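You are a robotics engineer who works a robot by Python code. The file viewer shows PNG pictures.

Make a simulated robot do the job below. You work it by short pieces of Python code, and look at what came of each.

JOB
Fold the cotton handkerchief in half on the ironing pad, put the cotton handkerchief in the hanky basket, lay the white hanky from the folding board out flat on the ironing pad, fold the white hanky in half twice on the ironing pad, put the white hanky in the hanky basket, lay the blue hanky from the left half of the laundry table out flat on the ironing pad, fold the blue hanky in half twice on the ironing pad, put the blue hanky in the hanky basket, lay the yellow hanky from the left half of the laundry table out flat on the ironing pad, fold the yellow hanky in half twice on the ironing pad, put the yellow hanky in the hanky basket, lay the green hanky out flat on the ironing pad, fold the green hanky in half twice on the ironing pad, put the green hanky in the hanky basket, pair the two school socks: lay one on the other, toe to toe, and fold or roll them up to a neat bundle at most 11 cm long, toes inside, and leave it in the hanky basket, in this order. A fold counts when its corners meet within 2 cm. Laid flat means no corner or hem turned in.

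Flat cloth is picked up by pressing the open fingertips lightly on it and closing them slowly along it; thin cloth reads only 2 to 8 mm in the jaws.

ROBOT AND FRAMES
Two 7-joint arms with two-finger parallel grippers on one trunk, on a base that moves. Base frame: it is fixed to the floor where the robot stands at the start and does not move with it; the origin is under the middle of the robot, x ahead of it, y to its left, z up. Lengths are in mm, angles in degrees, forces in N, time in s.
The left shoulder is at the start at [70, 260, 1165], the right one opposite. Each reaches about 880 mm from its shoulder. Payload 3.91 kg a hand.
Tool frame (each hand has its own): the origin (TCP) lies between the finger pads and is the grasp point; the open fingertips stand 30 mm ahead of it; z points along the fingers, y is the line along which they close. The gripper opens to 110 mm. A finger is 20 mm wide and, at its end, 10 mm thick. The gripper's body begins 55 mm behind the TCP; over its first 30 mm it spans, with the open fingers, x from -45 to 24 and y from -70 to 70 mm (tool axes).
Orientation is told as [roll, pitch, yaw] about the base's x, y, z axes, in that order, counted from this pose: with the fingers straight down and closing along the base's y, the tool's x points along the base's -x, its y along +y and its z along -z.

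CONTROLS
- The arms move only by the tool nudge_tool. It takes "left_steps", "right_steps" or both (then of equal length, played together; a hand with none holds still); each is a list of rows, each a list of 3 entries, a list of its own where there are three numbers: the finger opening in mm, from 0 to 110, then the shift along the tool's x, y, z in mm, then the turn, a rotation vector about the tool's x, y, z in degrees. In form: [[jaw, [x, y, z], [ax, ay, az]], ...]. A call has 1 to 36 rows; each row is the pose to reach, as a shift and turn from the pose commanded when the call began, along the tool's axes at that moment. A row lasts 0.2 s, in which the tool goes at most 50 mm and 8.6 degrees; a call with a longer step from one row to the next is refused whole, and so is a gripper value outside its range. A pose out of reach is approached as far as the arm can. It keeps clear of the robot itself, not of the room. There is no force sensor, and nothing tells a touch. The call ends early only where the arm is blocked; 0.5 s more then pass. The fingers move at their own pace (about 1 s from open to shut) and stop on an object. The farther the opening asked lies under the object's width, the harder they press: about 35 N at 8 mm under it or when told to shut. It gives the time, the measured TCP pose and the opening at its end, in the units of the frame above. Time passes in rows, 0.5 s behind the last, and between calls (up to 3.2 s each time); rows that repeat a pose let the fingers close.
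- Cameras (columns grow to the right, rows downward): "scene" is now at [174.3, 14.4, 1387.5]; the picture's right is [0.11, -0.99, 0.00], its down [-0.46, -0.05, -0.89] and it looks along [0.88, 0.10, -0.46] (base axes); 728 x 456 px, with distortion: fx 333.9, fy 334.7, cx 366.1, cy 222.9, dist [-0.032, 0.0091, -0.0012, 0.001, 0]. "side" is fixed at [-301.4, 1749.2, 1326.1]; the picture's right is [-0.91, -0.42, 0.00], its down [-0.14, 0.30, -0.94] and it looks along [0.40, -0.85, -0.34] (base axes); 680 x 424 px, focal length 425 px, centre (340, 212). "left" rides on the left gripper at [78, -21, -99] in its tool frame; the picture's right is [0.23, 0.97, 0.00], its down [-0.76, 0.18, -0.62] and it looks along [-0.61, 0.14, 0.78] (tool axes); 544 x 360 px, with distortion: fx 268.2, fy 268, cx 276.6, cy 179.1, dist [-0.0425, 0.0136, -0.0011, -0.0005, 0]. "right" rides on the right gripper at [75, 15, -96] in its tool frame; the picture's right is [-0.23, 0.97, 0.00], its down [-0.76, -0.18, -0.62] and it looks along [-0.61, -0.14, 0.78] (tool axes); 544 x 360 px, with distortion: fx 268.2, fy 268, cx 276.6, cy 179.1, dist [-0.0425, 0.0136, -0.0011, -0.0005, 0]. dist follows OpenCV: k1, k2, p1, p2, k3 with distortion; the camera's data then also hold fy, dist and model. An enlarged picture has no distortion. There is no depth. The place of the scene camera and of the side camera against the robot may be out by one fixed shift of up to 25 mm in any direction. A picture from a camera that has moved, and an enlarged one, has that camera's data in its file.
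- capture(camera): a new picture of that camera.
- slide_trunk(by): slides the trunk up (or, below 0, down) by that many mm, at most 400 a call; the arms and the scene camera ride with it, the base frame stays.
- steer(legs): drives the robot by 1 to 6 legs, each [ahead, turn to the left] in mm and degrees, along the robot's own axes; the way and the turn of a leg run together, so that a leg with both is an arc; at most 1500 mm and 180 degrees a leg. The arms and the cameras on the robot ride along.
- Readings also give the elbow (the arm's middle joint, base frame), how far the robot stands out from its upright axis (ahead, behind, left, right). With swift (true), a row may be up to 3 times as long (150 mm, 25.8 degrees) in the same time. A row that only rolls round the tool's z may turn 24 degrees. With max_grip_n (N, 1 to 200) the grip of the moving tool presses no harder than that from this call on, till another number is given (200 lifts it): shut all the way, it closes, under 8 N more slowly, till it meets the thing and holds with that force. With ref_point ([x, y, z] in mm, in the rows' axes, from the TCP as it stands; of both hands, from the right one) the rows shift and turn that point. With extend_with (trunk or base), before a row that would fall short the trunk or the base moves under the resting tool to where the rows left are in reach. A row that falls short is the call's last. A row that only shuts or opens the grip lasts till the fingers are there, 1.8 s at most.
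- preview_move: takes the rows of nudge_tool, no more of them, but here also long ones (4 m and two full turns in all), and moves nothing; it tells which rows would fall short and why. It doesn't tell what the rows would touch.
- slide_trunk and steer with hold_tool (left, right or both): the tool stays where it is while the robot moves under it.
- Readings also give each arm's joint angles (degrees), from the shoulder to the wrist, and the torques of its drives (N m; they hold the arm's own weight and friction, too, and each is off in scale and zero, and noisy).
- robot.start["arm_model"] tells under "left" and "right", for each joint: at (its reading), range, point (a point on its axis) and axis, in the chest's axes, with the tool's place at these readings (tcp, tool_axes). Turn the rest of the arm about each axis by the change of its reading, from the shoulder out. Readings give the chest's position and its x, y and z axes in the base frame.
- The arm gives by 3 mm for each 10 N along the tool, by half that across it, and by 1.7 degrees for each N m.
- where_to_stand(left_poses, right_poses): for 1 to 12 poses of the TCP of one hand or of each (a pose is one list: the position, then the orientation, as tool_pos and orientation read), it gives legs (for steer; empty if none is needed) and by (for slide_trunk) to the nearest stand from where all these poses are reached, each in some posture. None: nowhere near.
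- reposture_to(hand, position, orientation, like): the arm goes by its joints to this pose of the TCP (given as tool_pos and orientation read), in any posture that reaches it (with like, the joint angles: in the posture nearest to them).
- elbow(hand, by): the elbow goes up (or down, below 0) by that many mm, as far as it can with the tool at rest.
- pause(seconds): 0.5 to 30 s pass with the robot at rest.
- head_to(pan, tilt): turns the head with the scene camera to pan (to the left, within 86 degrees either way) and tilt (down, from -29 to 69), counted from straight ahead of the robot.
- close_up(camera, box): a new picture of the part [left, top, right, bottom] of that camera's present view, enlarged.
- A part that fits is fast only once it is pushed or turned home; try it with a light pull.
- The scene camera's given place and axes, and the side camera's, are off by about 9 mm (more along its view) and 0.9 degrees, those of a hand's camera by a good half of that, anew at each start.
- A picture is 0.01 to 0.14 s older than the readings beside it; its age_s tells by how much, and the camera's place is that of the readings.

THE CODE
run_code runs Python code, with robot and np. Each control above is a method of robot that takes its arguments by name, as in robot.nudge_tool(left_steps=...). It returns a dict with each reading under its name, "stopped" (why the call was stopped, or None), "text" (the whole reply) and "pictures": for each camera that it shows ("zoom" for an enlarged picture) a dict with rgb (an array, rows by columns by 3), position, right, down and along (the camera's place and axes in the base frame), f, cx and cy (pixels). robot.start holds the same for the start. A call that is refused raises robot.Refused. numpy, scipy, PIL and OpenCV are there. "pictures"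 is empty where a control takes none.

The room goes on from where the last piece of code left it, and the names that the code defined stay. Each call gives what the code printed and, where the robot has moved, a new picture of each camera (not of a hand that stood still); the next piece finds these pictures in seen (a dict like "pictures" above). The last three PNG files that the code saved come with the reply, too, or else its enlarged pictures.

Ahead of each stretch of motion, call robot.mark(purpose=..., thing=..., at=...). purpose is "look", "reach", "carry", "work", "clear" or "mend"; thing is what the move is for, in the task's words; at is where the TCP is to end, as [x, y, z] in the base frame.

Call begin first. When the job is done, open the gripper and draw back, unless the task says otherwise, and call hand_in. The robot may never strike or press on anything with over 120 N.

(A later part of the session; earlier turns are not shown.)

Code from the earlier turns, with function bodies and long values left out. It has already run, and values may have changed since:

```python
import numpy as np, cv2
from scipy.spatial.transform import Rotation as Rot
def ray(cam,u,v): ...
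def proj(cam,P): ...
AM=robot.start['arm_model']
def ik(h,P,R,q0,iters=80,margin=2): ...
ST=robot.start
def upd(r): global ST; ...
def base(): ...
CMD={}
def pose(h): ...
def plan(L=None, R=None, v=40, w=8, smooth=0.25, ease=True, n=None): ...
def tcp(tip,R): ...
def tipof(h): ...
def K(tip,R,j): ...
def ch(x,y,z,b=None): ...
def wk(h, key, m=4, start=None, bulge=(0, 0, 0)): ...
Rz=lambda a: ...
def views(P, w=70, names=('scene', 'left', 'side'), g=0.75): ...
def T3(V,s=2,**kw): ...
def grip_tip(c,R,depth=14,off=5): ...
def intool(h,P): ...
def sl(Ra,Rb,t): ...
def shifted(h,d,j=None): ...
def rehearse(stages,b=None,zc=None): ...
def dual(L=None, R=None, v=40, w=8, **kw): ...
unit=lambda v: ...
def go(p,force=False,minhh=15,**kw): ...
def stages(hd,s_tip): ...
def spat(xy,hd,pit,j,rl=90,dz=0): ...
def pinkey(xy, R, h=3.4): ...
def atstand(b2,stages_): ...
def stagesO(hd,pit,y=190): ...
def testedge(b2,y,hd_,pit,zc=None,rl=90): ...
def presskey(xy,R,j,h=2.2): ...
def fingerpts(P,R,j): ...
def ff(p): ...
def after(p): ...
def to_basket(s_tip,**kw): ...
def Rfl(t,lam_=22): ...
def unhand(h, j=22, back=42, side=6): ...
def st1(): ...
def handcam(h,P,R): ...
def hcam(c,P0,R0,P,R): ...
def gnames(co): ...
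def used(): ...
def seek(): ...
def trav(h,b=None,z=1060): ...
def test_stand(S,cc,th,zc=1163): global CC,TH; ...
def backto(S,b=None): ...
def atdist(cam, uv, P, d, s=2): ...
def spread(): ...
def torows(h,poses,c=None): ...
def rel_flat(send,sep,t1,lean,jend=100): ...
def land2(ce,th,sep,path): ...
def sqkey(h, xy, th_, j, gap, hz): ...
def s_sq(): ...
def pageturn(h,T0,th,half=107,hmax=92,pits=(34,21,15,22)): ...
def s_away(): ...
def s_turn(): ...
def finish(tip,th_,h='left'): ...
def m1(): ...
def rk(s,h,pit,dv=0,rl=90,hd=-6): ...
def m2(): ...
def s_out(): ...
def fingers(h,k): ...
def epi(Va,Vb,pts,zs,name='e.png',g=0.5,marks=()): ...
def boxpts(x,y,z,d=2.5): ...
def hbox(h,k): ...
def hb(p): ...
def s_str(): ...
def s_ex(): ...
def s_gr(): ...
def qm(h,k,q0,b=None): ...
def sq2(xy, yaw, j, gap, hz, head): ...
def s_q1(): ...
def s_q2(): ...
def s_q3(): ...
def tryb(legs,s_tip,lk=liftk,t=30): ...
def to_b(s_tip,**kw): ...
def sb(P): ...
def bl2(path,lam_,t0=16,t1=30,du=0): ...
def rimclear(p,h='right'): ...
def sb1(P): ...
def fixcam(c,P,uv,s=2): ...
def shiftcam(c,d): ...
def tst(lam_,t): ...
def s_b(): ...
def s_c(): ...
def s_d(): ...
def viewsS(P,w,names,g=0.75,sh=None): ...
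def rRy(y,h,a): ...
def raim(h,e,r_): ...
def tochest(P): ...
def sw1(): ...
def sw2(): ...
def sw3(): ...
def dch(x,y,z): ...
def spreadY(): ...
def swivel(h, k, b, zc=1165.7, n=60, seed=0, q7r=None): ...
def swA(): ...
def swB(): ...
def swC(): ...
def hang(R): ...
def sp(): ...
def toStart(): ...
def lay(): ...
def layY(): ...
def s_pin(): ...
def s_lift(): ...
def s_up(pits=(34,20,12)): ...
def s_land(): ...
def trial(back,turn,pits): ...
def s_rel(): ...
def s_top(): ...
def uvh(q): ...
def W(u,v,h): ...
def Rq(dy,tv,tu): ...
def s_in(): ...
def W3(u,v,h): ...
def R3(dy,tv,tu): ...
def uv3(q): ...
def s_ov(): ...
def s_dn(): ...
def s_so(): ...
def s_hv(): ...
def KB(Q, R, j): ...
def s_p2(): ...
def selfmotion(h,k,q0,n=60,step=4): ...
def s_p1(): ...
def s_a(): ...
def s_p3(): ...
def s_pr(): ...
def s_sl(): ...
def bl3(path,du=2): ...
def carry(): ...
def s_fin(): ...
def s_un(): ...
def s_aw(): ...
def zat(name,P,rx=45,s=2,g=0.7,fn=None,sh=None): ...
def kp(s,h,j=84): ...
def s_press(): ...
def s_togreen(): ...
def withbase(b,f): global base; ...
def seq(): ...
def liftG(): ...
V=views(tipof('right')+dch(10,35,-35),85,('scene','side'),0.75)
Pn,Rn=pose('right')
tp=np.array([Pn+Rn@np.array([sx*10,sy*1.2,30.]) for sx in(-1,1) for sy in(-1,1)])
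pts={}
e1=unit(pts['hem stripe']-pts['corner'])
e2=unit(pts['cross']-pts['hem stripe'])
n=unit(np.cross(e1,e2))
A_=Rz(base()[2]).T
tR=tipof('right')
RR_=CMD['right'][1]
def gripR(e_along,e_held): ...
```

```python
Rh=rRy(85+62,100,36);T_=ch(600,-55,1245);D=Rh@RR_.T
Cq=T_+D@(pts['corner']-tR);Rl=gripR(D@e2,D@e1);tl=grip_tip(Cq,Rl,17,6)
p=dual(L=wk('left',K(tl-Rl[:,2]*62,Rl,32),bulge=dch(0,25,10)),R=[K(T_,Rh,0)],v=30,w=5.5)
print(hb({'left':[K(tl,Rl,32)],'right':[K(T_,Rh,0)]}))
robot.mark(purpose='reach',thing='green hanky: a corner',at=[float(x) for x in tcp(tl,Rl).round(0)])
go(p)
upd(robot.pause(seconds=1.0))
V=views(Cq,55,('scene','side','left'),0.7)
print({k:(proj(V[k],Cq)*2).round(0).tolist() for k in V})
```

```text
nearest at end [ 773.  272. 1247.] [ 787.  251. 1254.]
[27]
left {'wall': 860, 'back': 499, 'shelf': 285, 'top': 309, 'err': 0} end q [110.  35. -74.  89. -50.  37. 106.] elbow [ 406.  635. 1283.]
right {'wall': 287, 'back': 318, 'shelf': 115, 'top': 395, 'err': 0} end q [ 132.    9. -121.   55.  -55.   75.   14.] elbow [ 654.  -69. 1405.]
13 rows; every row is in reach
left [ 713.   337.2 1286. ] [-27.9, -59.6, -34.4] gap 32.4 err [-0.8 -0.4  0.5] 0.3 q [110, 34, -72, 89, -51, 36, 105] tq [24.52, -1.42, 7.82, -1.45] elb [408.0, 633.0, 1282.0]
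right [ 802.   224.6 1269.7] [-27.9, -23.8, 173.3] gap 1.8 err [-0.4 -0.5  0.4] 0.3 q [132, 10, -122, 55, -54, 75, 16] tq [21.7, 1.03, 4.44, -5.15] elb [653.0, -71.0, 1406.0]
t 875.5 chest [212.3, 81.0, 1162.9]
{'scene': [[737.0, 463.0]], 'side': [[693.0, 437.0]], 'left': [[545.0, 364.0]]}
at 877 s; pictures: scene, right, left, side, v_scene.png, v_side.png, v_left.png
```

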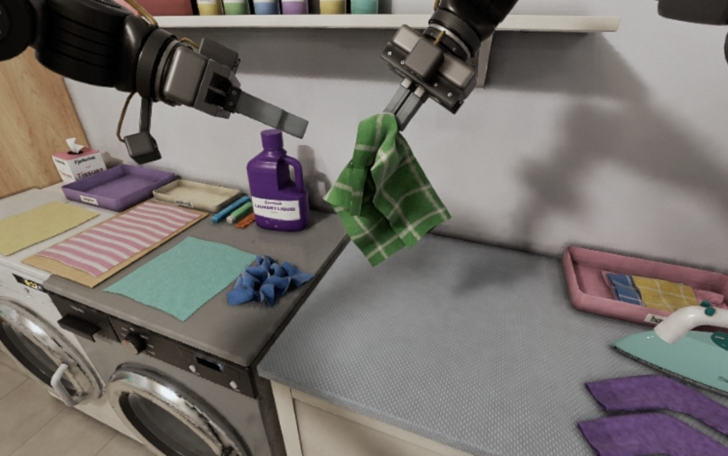

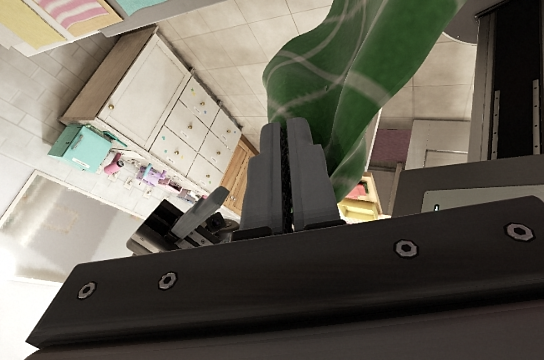

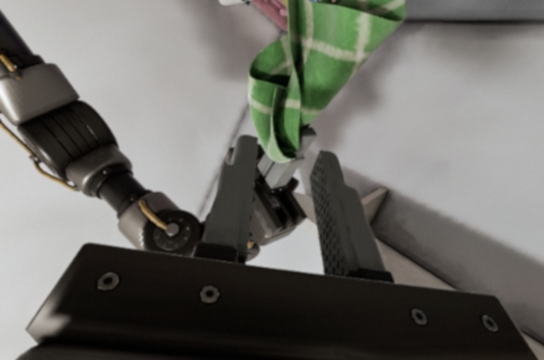

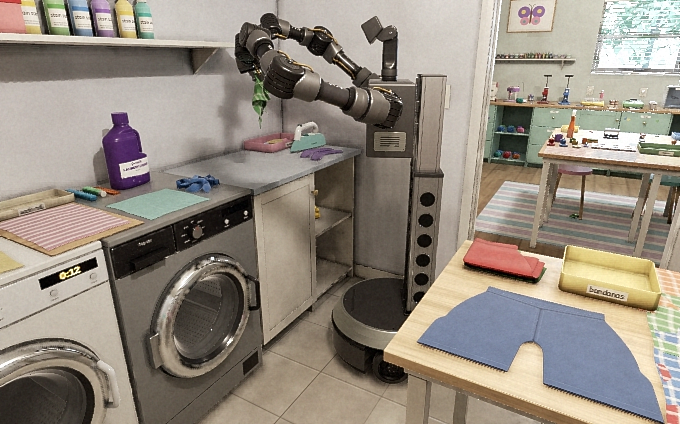

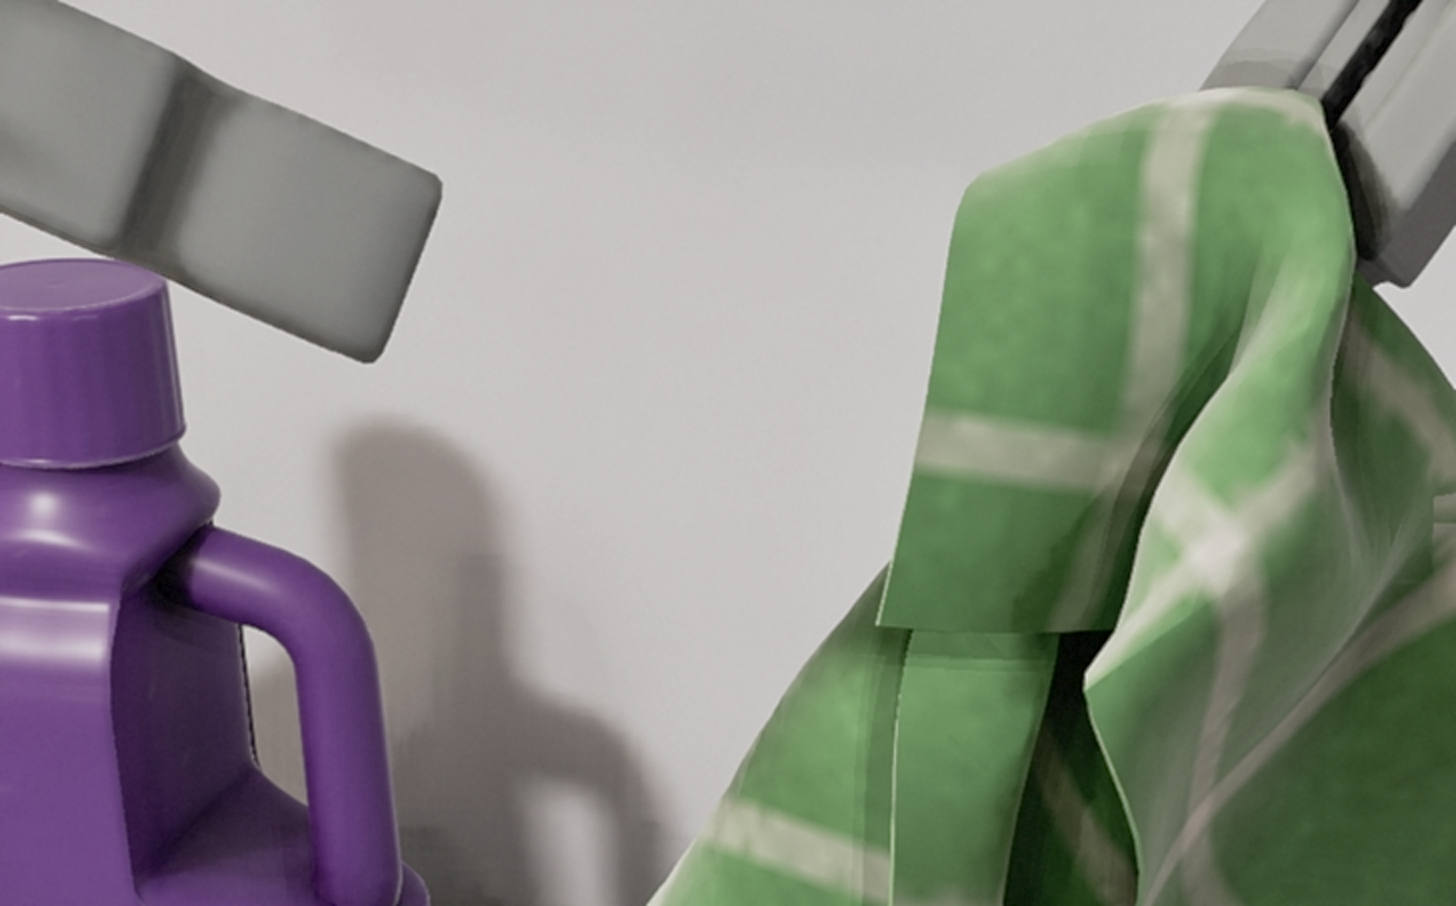

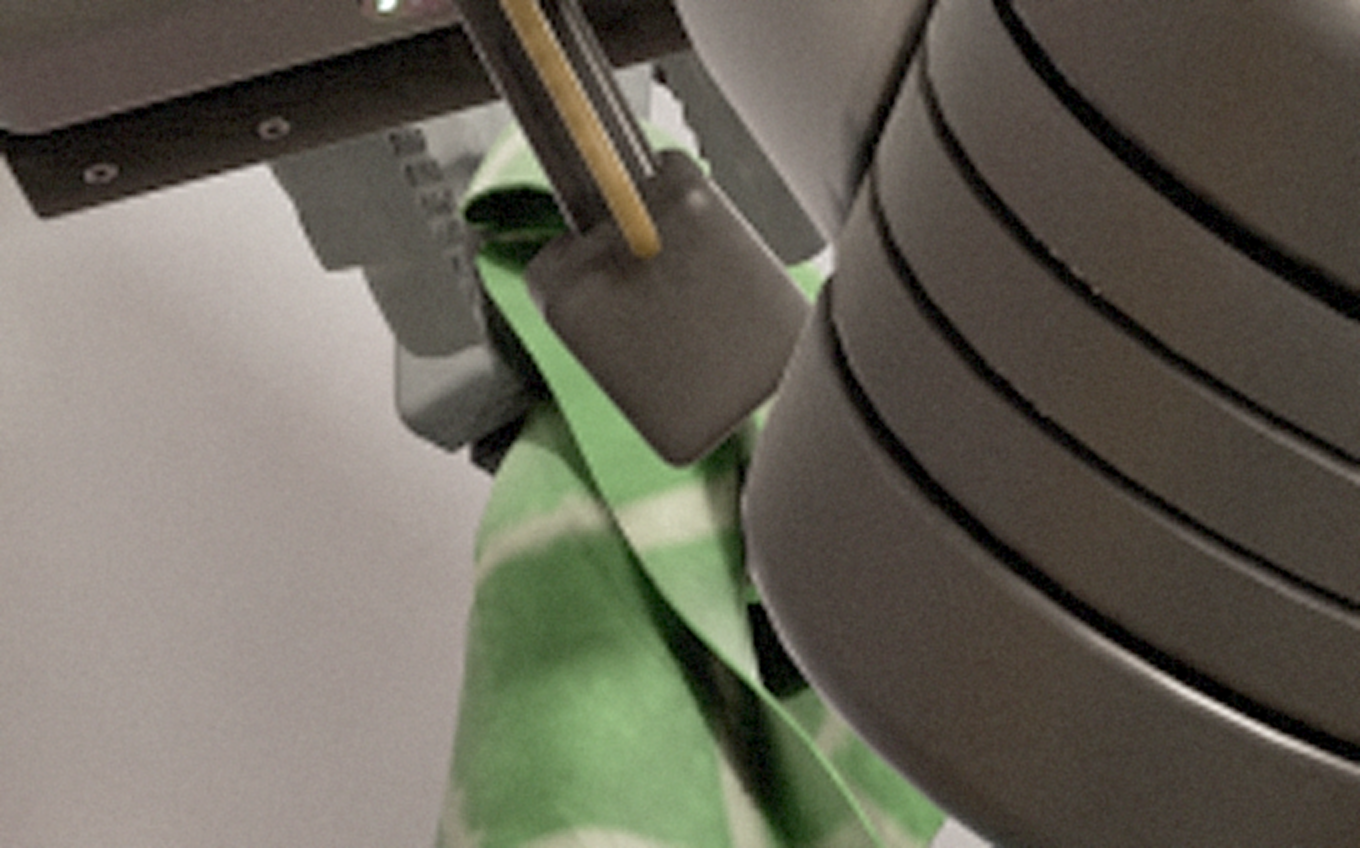

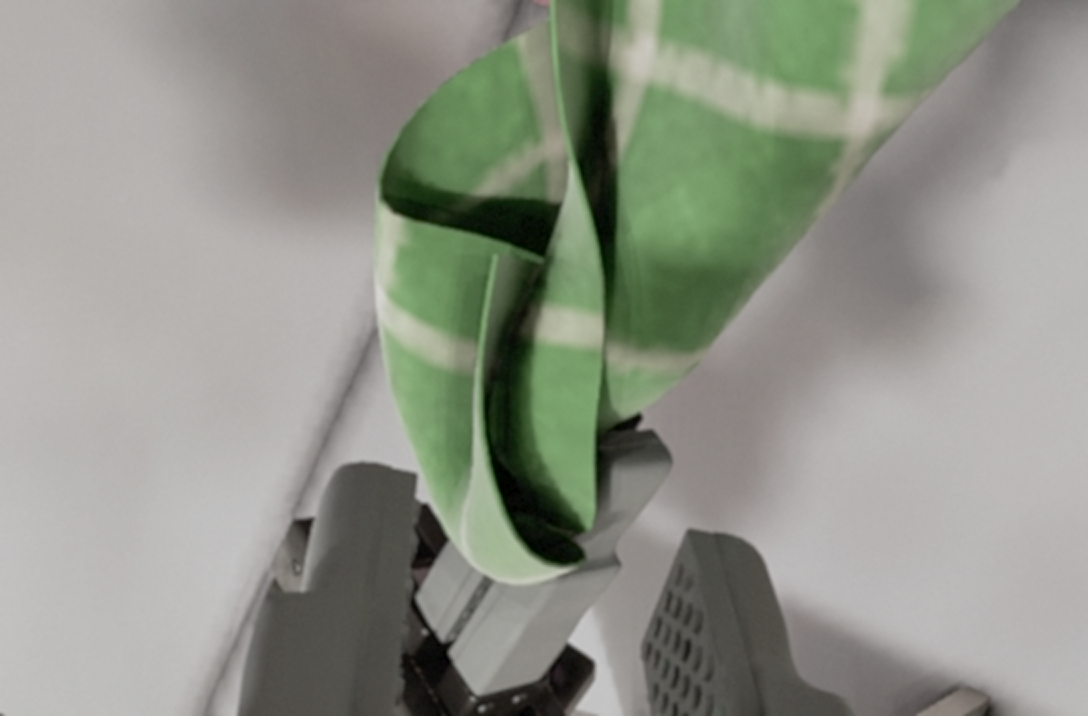

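```python
pts={}
for nm,kw in (('corner',dict(scene=(877,625),left=(495,256))),('hem stripe',dict(scene=(921,437),left=(483,362))),('hem bend',dict(scene=(962,200),left=(510,525))),('hem2',dict(scene=(1115,631),left=(543,261))),('hem2 stripe',dict(scene=(1087,685),left=(384,205))),('C hem stripe',dict(scene=(891,880),left=(560,35))),('C hem',dict(scene=(908,635),left=(585,200))),('C cross',dict(scene=(735,825),left=(640,62)))):
    q,e=T3(V,**kw);pts[nm]=q;print(nm,tochest(q),intool('left',q),e)
V2=views(Cq,55,('scene','left'),0.7)
print(np.abs(V2['scene']['rgb'].astype(int)-V['scene']['rgb']).mean())
epi(V['scene'],V['left'],[(877,625),(921,437),(1115,631),(908,635),(897,730),(891,880)],np.arange(440,560,3),g=0.7)
```

```text
corner [ 551.  -16. 1233.] [15.7 -9.  95. ] [1.8, 1.8]
hem stripe [ 559.  -22. 1250.] [-4.1 -6.8 92.8] [0.7, 0.7]
hem bend [ 578.  -28. 1273.] [-32.    4.6  89.3] [0.5, 0.5]
hem2 [ 567.  -47. 1225.] [  5.4   2.4 126.2] [1.4, 1.4]
hem2 stripe [ 535.  -40. 1231.] [ 12.5 -28.1 115.7] [1.8, 1.8]
C hem stripe [ 547.  -17. 1200.] [ 44.6  -5.8 110. ] [0.4, 0.4]
C hem [ 563.  -20. 1222.] [ 19.9   4.4 104. ] [2.9, 2.9]
C cross [5.550e+02 1.000e+00 1.204e+03] [46.6  4.8 92.1] [0.1, 0.1]
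0.8440443846072985
at 877 s; pictures: v_scene.png, v_left.png, e.png
```

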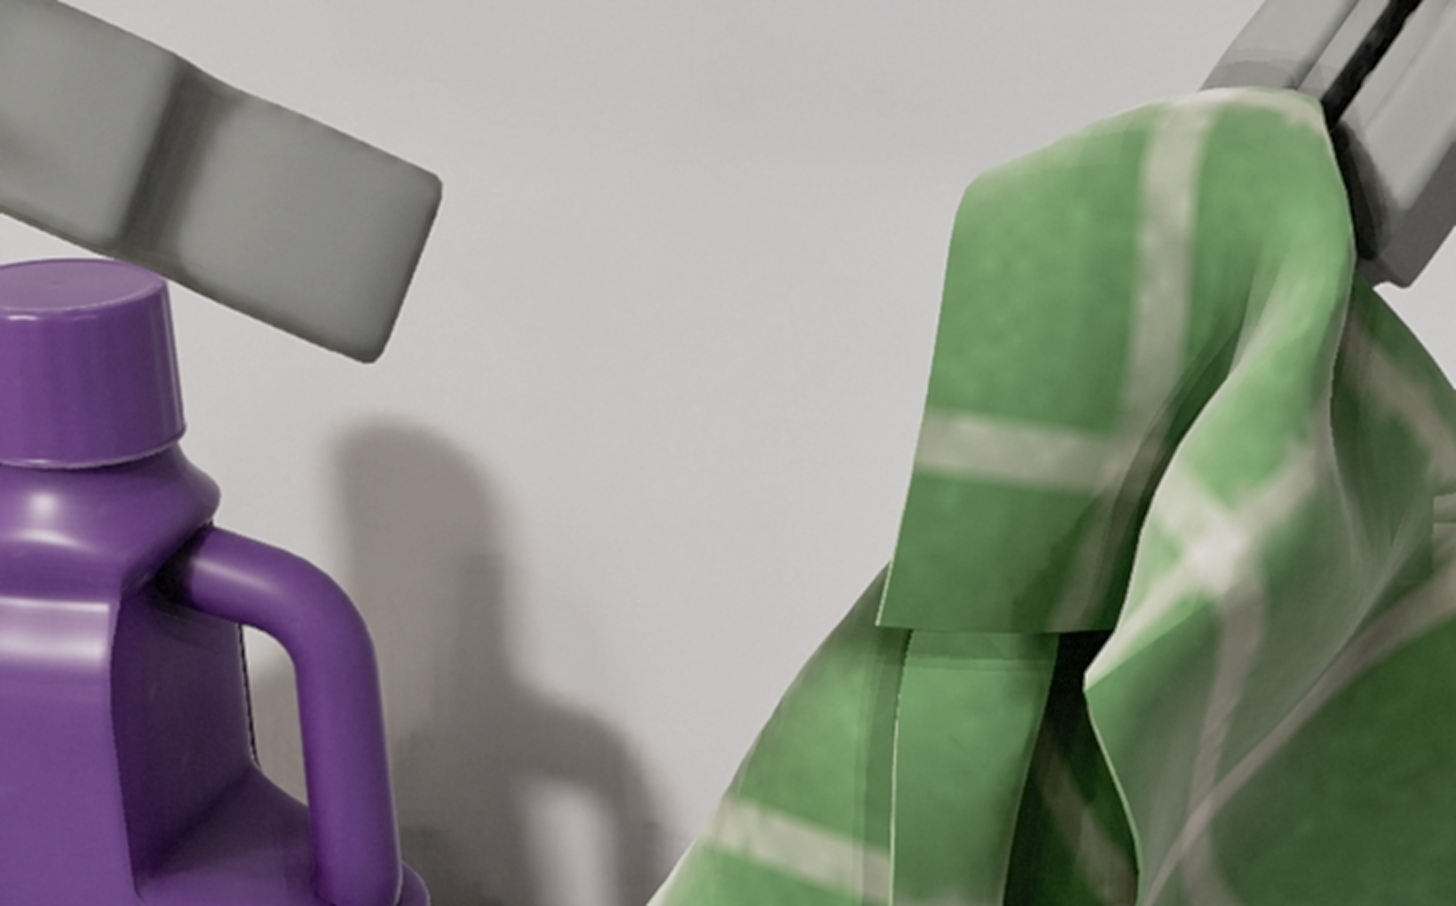

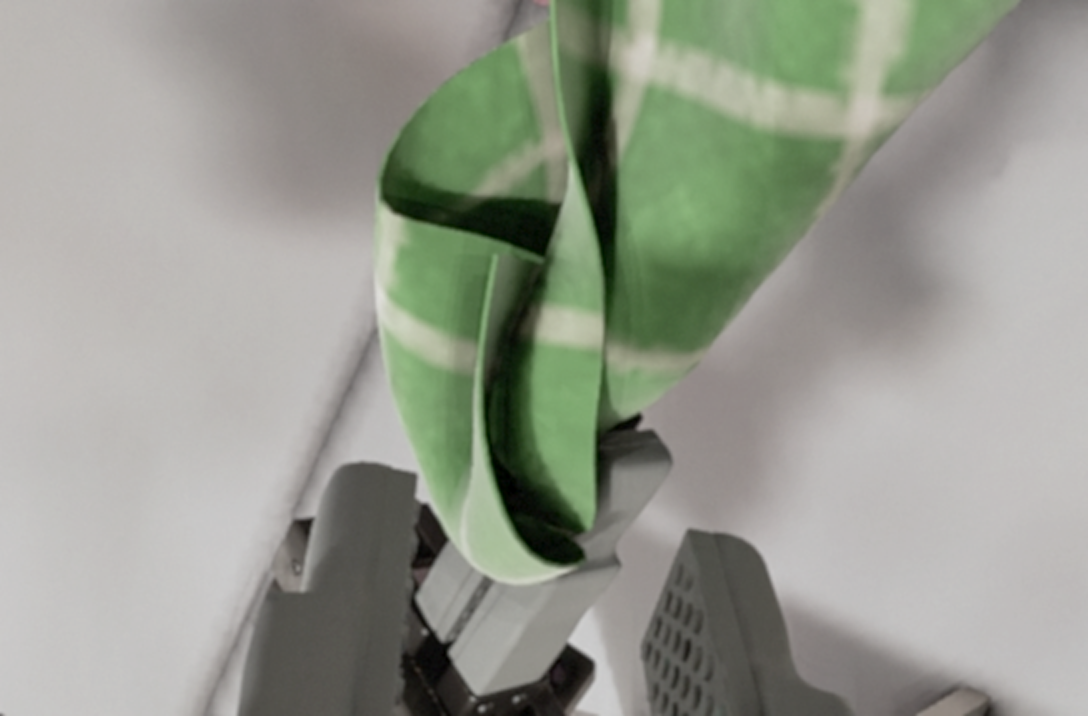

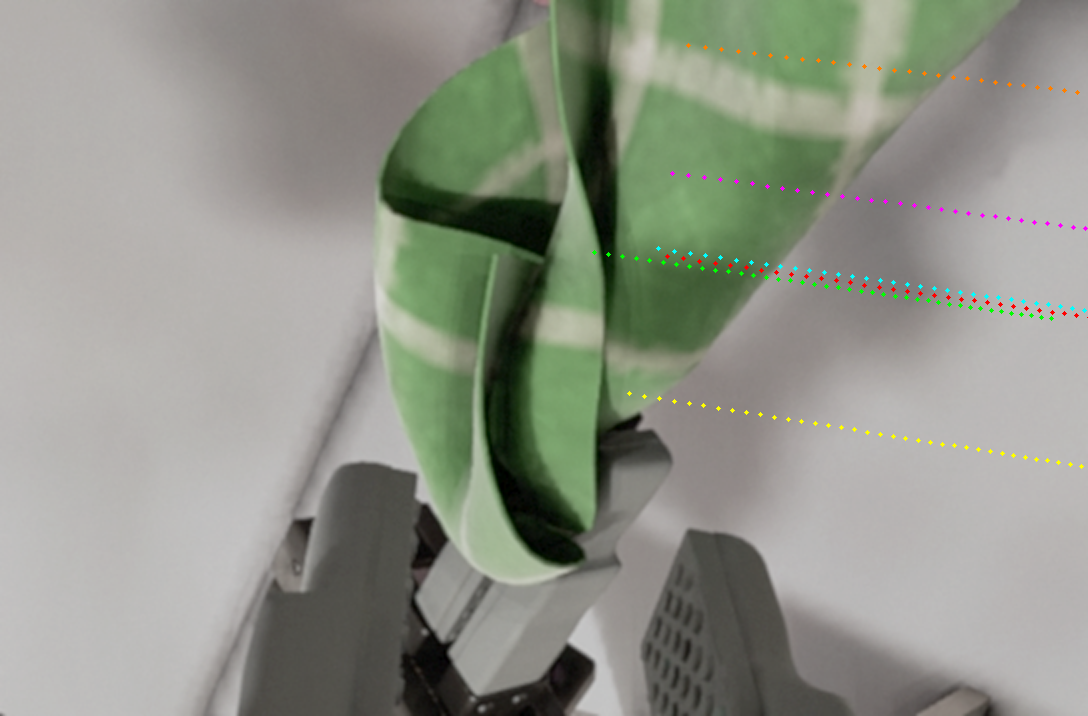

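```python
Pn,Rn=pose('left')
e1=unit(pts['hem stripe']-pts['corner']);e2=Rn@unit(np.array([-0.07,0.27,0.96]))
Rl=gripR(e2,e1);Cq=pts['corner'];tl=grip_tip(Cq,Rl,17,7)-Rl[:,1]*3
zc_=A_@Rl[:,2];print(np.degrees(np.arctan2(zc_[1],zc_[0])).round(),np.degrees(np.arcsin(zc_[2])).round(),(A_@Rl[:,1]).round(2))
print(hb({'left':[K(tl,Rl,18)]}))
p=plan(L=[K(tl-Rl[:,2]*42,Rl,22),K(tl-Rl[:,2]*24,Rl,18)],v=14,w=5)
go(p)
V=views(Cq,42,('scene','left'),0.7)
Pn,Rn=pose('left');j_=ST['left_finger_gap']
tp=np.array([Pn+Rn@np.array([sx*10,sy*j_/2,30.]) for sx in(-1,1) for sy in(-1,1)]);print({k:(proj(V[k],np.vstack([tp,Cq]))*2).round(0).tolist() for k in V})
```

```text
-69.0 -25.0 [ 0.86  0.45 -0.23]
nearest at end [ 763.  257. 1237.] [ 785.  242. 1249.]
[30]
left {'wall': 786, 'back': 503, 'shelf': 289, 'top': 371, 'err': 0} end q [106.  33. -70. 108. -49.   5. 126.] elbow [ 421.  629. 1268.]
7 rows; every row is in reach
left [ 711.9  280.6 1255.8] [-28.7, -60.9, -15.7] gap 18.4 err [-1.  -0.4  0.5] 0.3 q [107, 33, -71, 108, -48, 5, 127] tq [21.05, -0.49, 8.52, -1.85] elb [419.0, 629.0, 1271.0]
right [ 801.9  224.7 1269.8] [-27.9, -23.8, 173.2] gap 1.8 err [-0.5 -0.4  0.5] 0.3 q [132, 10, -122, 55, -54, 75, 16] tq [22.34, 0.76, 4.38, -5.72] elb [653.0, -71.0, 1405.0]
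t 878.9 chest [212.3, 81.1, 1162.3]
{'scene': [[788.0, 257.0], [683.0, 252.0], [729.0, 481.0], [627.0, 468.0], [734.0, 463.0]], 'left': [[403.0, 495.0], [551.0, 523.0], [439.0, 352.0], [600.0, 385.0], [544.0, 363.0]]}
at 879 s; pictures: scene, left, side, v_scene.png, v_left.png
```

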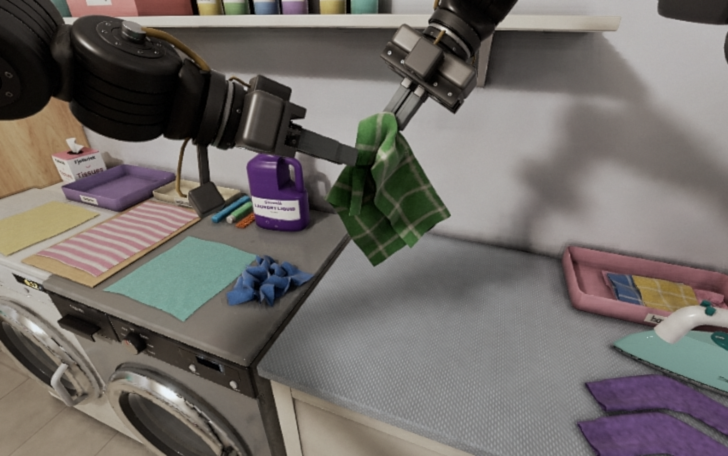

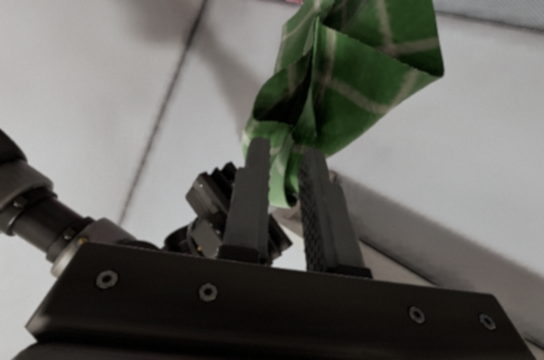

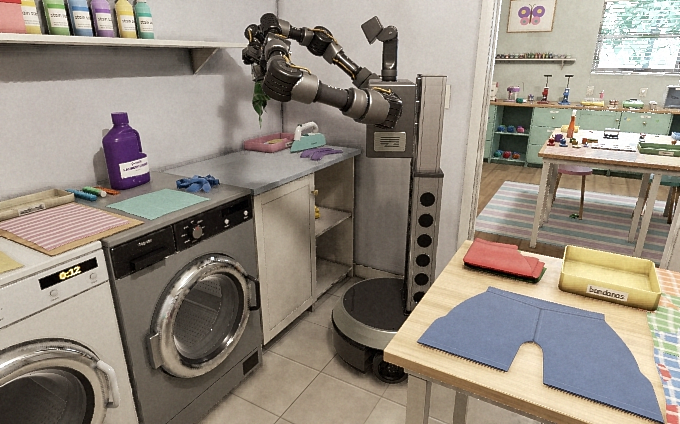

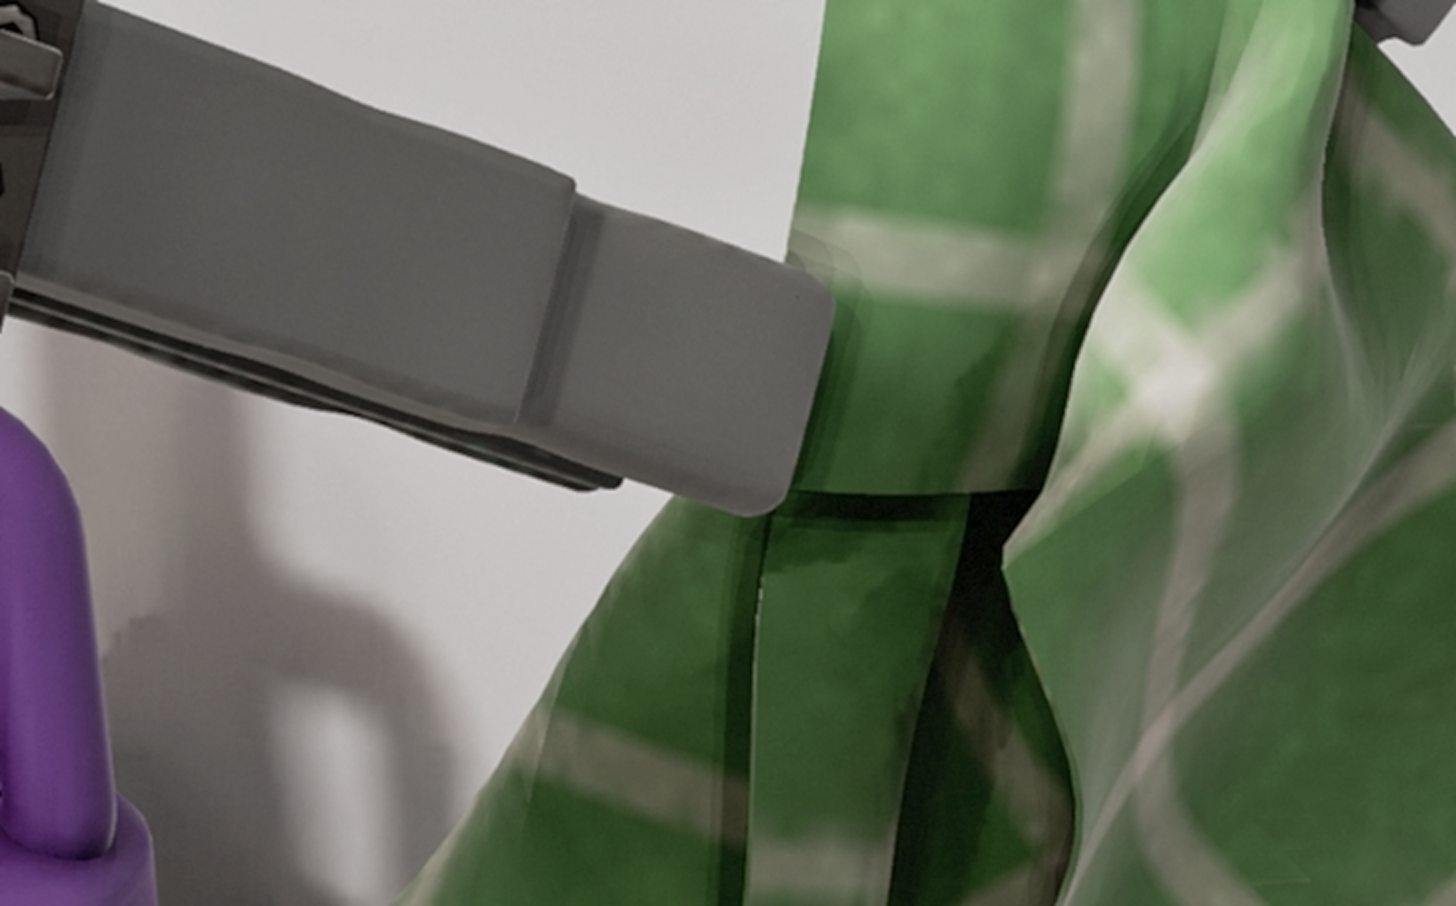

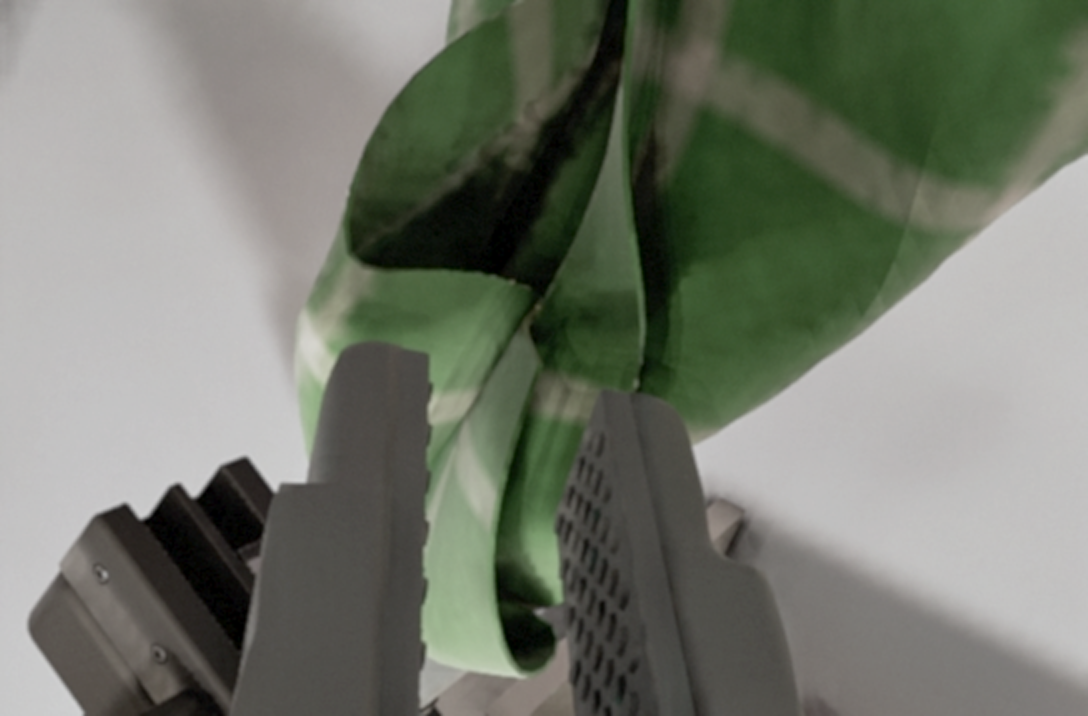

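```python
P_,Rl=CMD['left'];t_=P_+30*Rl[:,2]
Rl2=Rl@Rot.from_euler('y',-6,degrees=True).as_matrix()
tl=t_+Rl@np.array([-3.5,-3,23.5])
go(plan(L=[K(t_+Rl@np.array([-1.5,-3,7]),sl(Rl,Rl2,.6),18),K(tl,Rl2,18)],v=9,w=4))
V=views(Cq+Rl[:,2]*8,36,('scene','left'),0.6)
```

```text
left {'wall': 773, 'back': 512, 'shelf': 307, 'top': 346, 'err': 0} end q [103.  32. -71. 110. -43.  -3. 125.] elbow [ 432.  626. 1247.]
4 rows; every row is in reach
left [ 724.9  262.2 1246.7] [-35.1, -66.2, -9.0] gap 18.4 err [-0.6 -0.6  0.5] 0.2 q [102, 32, -70, 110, -43, -2, 125] tq [21.91, 0.71, 8.89, -0.3] elb [432.0, 626.0, 1246.0]
right [ 802.   224.4 1269.7] [-27.9, -23.8, 173.2] gap 1.8 err [-0.4 -0.7  0.4] 0.3 q [132, 10, -122, 55, -54, 75, 16] tq [22.1, 0.84, 4.45, -5.48] elb [653.0, -71.0, 1405.0]
t 880.4 chest [212.3, 80.9, 1162.3]
at 881 s; pictures: scene, left, side, v_scene.png, v_left.png
```

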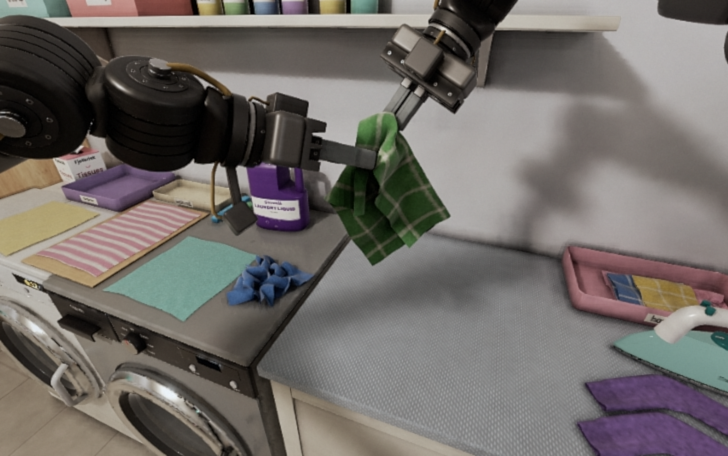

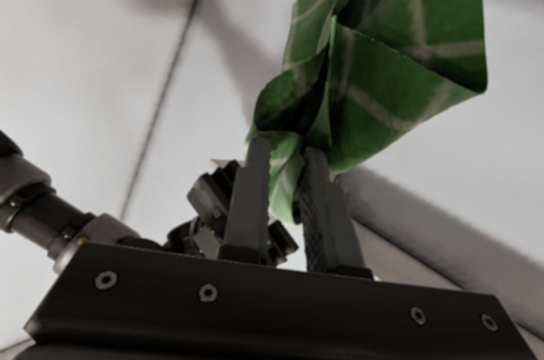

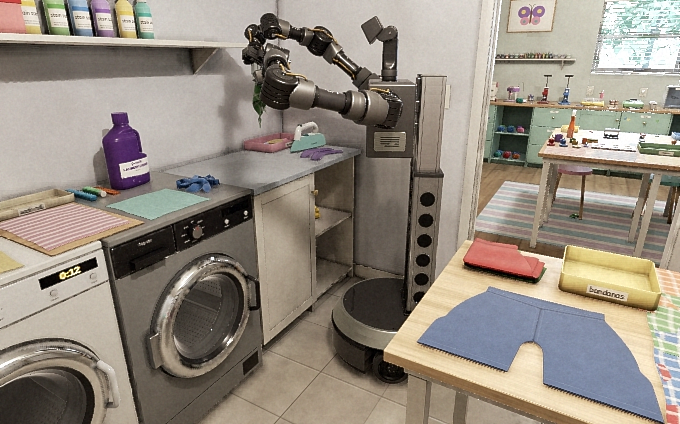

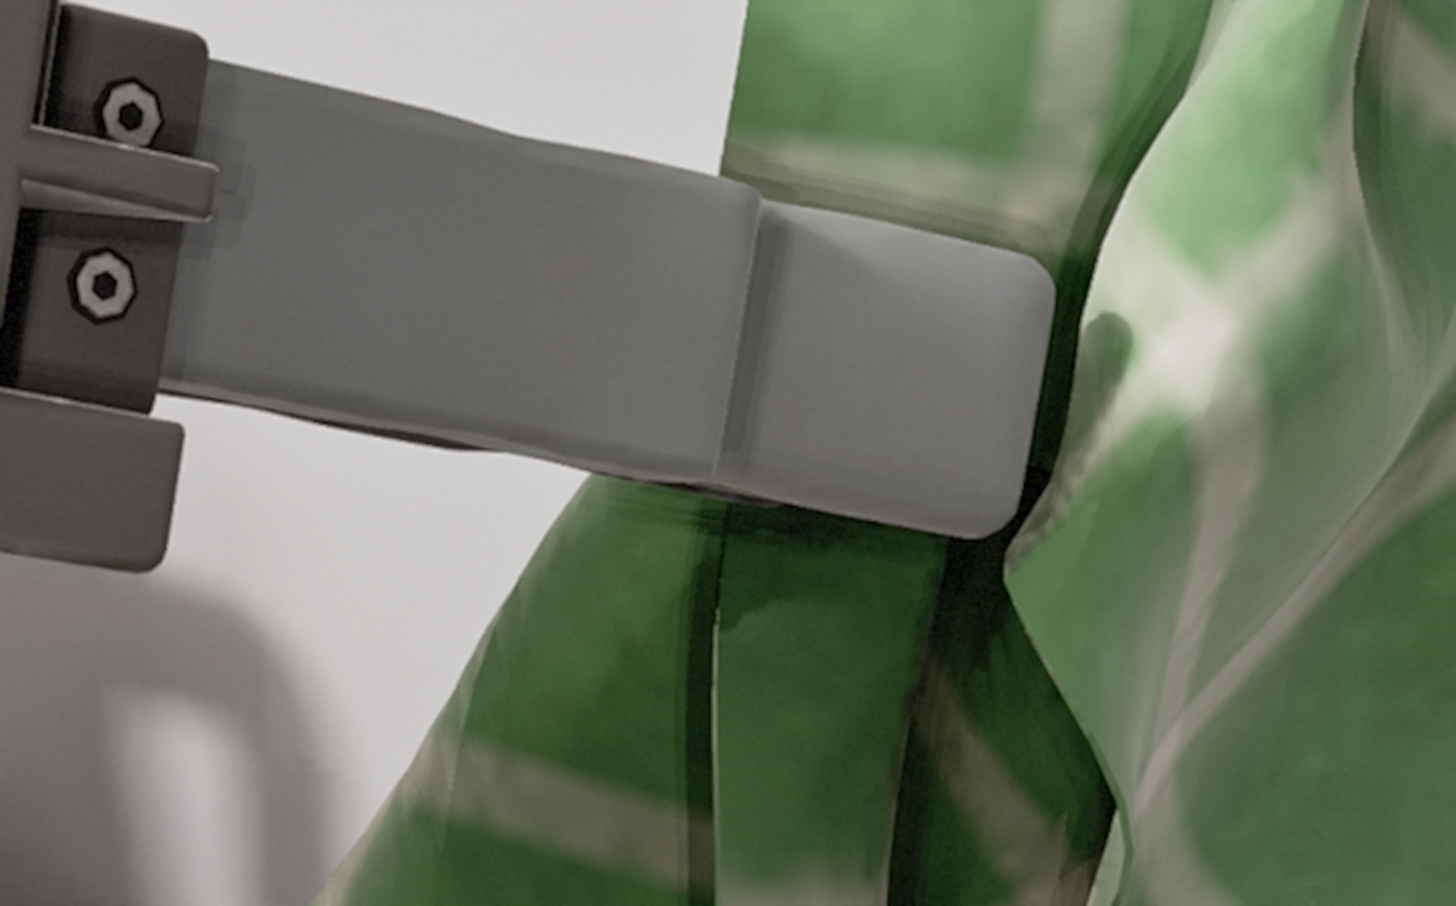

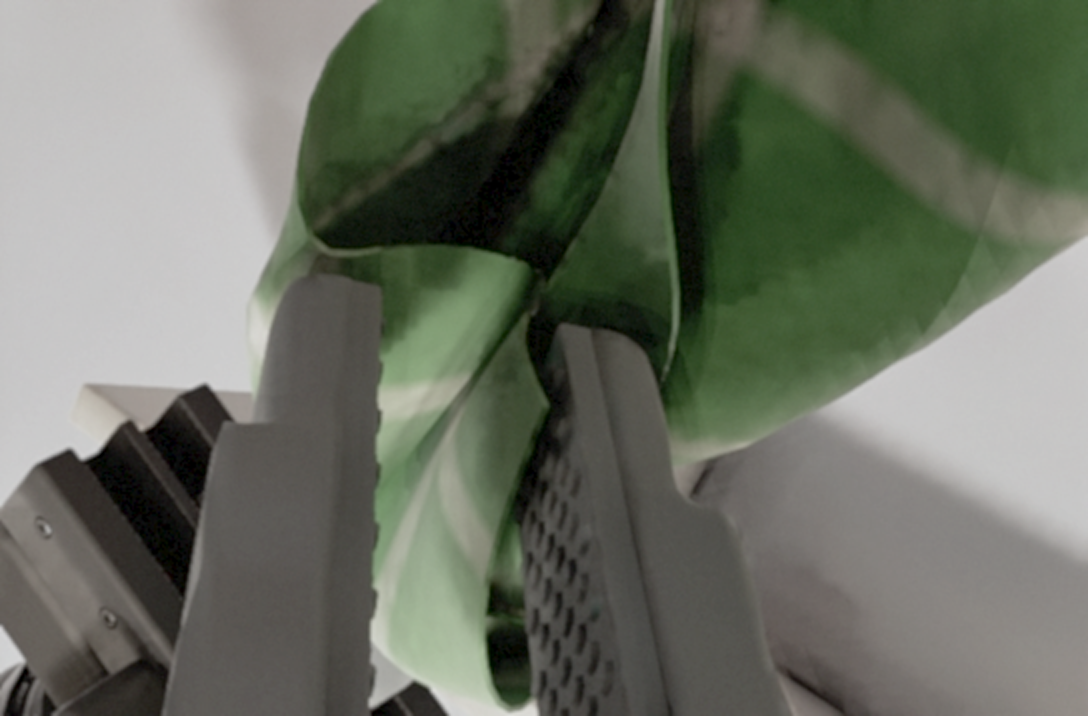

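```python
def ontool(h,cam,uv,axis,val,s=2):
    o,d=ray(cam,uv[0]/s,uv[1]/s);Q,R=pose(h);o=R.T@(o-Q);d=R.T@d;return (o+d*(val-o[axis])/d[axis]).round(1)
print('corner by left ray',[ontool('left',V['left'],(548,405),0,x).tolist() for x in(6,8,10,12)])
print('earlier corner',intool('left',Cq))
print('hem by scene ray',[ontool('left',V['scene'],(721,172),1,y).tolist() for y in(3,6,9)])
print('tip corner check',ontool('left',V['left'],(562,325),0,10),ontool('left',V['scene'],(1050,270),1,-18),ontool('left',V['scene'],(1005,545),1,-18))
print(T3(V,scene=(725,150),left=(492,545)),intool('left',T3(V,scene=(725,150),left=(492,545))[0]))
```

```text
corner by left ray [[6.0, 8.5, 18.9], [8.0, 7.6, 15.8], [10.0, 6.8, 12.8], [12.0, 5.9, 9.8]]
earlier corner [ 9.   7.  12.6]
hem by scene ray [[-11.0, 3.0, 12.3], [-11.2, 6.0, 14.1], [-11.5, 9.0, 15.8]]
tip corner check [10.   9.6 28.3] [ -7.6 -18.   29.5] [ 13.  -18.   29.9]
(array([ 745.2,  256.1, 1251. ]), [1.0, 1.0]) [-12.4   7.7  15.9]
at 881 s; pictures: none, as the robot has not moved
```

```python
go({'left':[shifted('left',(0,0,0),0)]})
V=views(tipof('left'),45,('scene','left'),0.6)
q0=np.array(ST['left_joint angles'],float);print(AM['left']['range'])
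A=Rz(base()[2]);c=np.array([*base()[:2],1163.])
def endq(h,keys,q0):
    p=plan(**{('L' if h=='left' else 'R'):keys},v=30);qq=q0.copy();em=0
    for P,R,_ in p[h]: qq,e=ik(h,A.T@(P-c),A.T@R,qq,margin=1);em=max(em,e)
    return qq,em
for tp_ in[(560,0,1200),(520,-40,1200),(600,40,1200),(520,60,1200),(560,0,1230)]:
    s=''
    for hd_,an in((-75,25),(-75,15),(-100,15),(-120,20),(-75,5)):
        qq,em=endq('left',[K(ch(*tp_),rRy(-150,hd_,an),0)],q0)
        s+=f' | e{em:.0f} {qq[[0,2,4,5]].round(0).astype(int).tolist()}'
    print(tp_,s)
```

```text
left {'wall': 773, 'back': 512, 'shelf': 307, 'top': 346, 'err': 0} end q [102.  32. -70. 110. -43.  -3. 125.] elbow [ 432.  626. 1246.]
1 rows; every row is in reach
left [ 724.6  262.2 1247.1] [-35.1, -66.2, -8.9] gap 1.7 err [-0.9 -0.6  0.9] 0.2 q [102, 32, -70, 110, -43, -3, 125] tq [21.57, -0.01, 8.39, -1.87] elb [432.0, 626.0, 1246.0]
right [ 802.   224.6 1269.7] [-27.9, -23.8, 173.2] gap 1.8 err [-0.4 -0.5  0.4] 0.3 q [132, 10, -122, 55, -54, 75, 16] tq [22.44, 1.08, 4.57, -5.48] elb [653.0, -71.0, 1405.0]
t 883.3 chest [212.3, 81.0, 1162.3]
[[-66.0, 170.0], [-23.0, 147.0], [-147.0, 147.0], [2.0, 144.0], [-84.0, 84.0], [-115.0, 115.0], [-172.0, 172.0]]
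(560, 0, 1200)  | e0 [133, -106, -59, 44] | e0 [138, -118, -61, 56] | e0 [138, -127, -56, 68] | e0 [137, -133, -48, 80] | e0 [142, -135, -56, 71]
(520, -40, 1200)  | e0 [133, -100, -60, 39] | e0 [139, -110, -62, 51] | e0 [139, -117, -59, 62] | e0 [137, -122, -54, 72] | e0 [144, -126, -61, 67]
(600, 40, 1200)  | e0 [133, -114, -58, 50] | e0 [138, -128, -57, 62] | e0 [137, -138, -49, 76] | e0 [134, -144, -39, 88] | e0 [140, -146, -49, 76]
(520, 60, 1200)  | e0 [133, -100, -65, 40] | e0 [139, -109, -68, 48] | e0 [140, -116, -66, 58] | e0 [139, -123, -61, 69] | e0 [144, -122, -68, 58]
(560, 0, 1230)  | e0 [137, -109, -59, 49] | e0 [142, -123, -59, 63] | e0 [141, -132, -52, 76] | e0 [139, -137, -44, 86] | e0 [145, -141, -51, 79]
at 884 s; pictures: scene, left, side, v_scene.png, v_left.png
```

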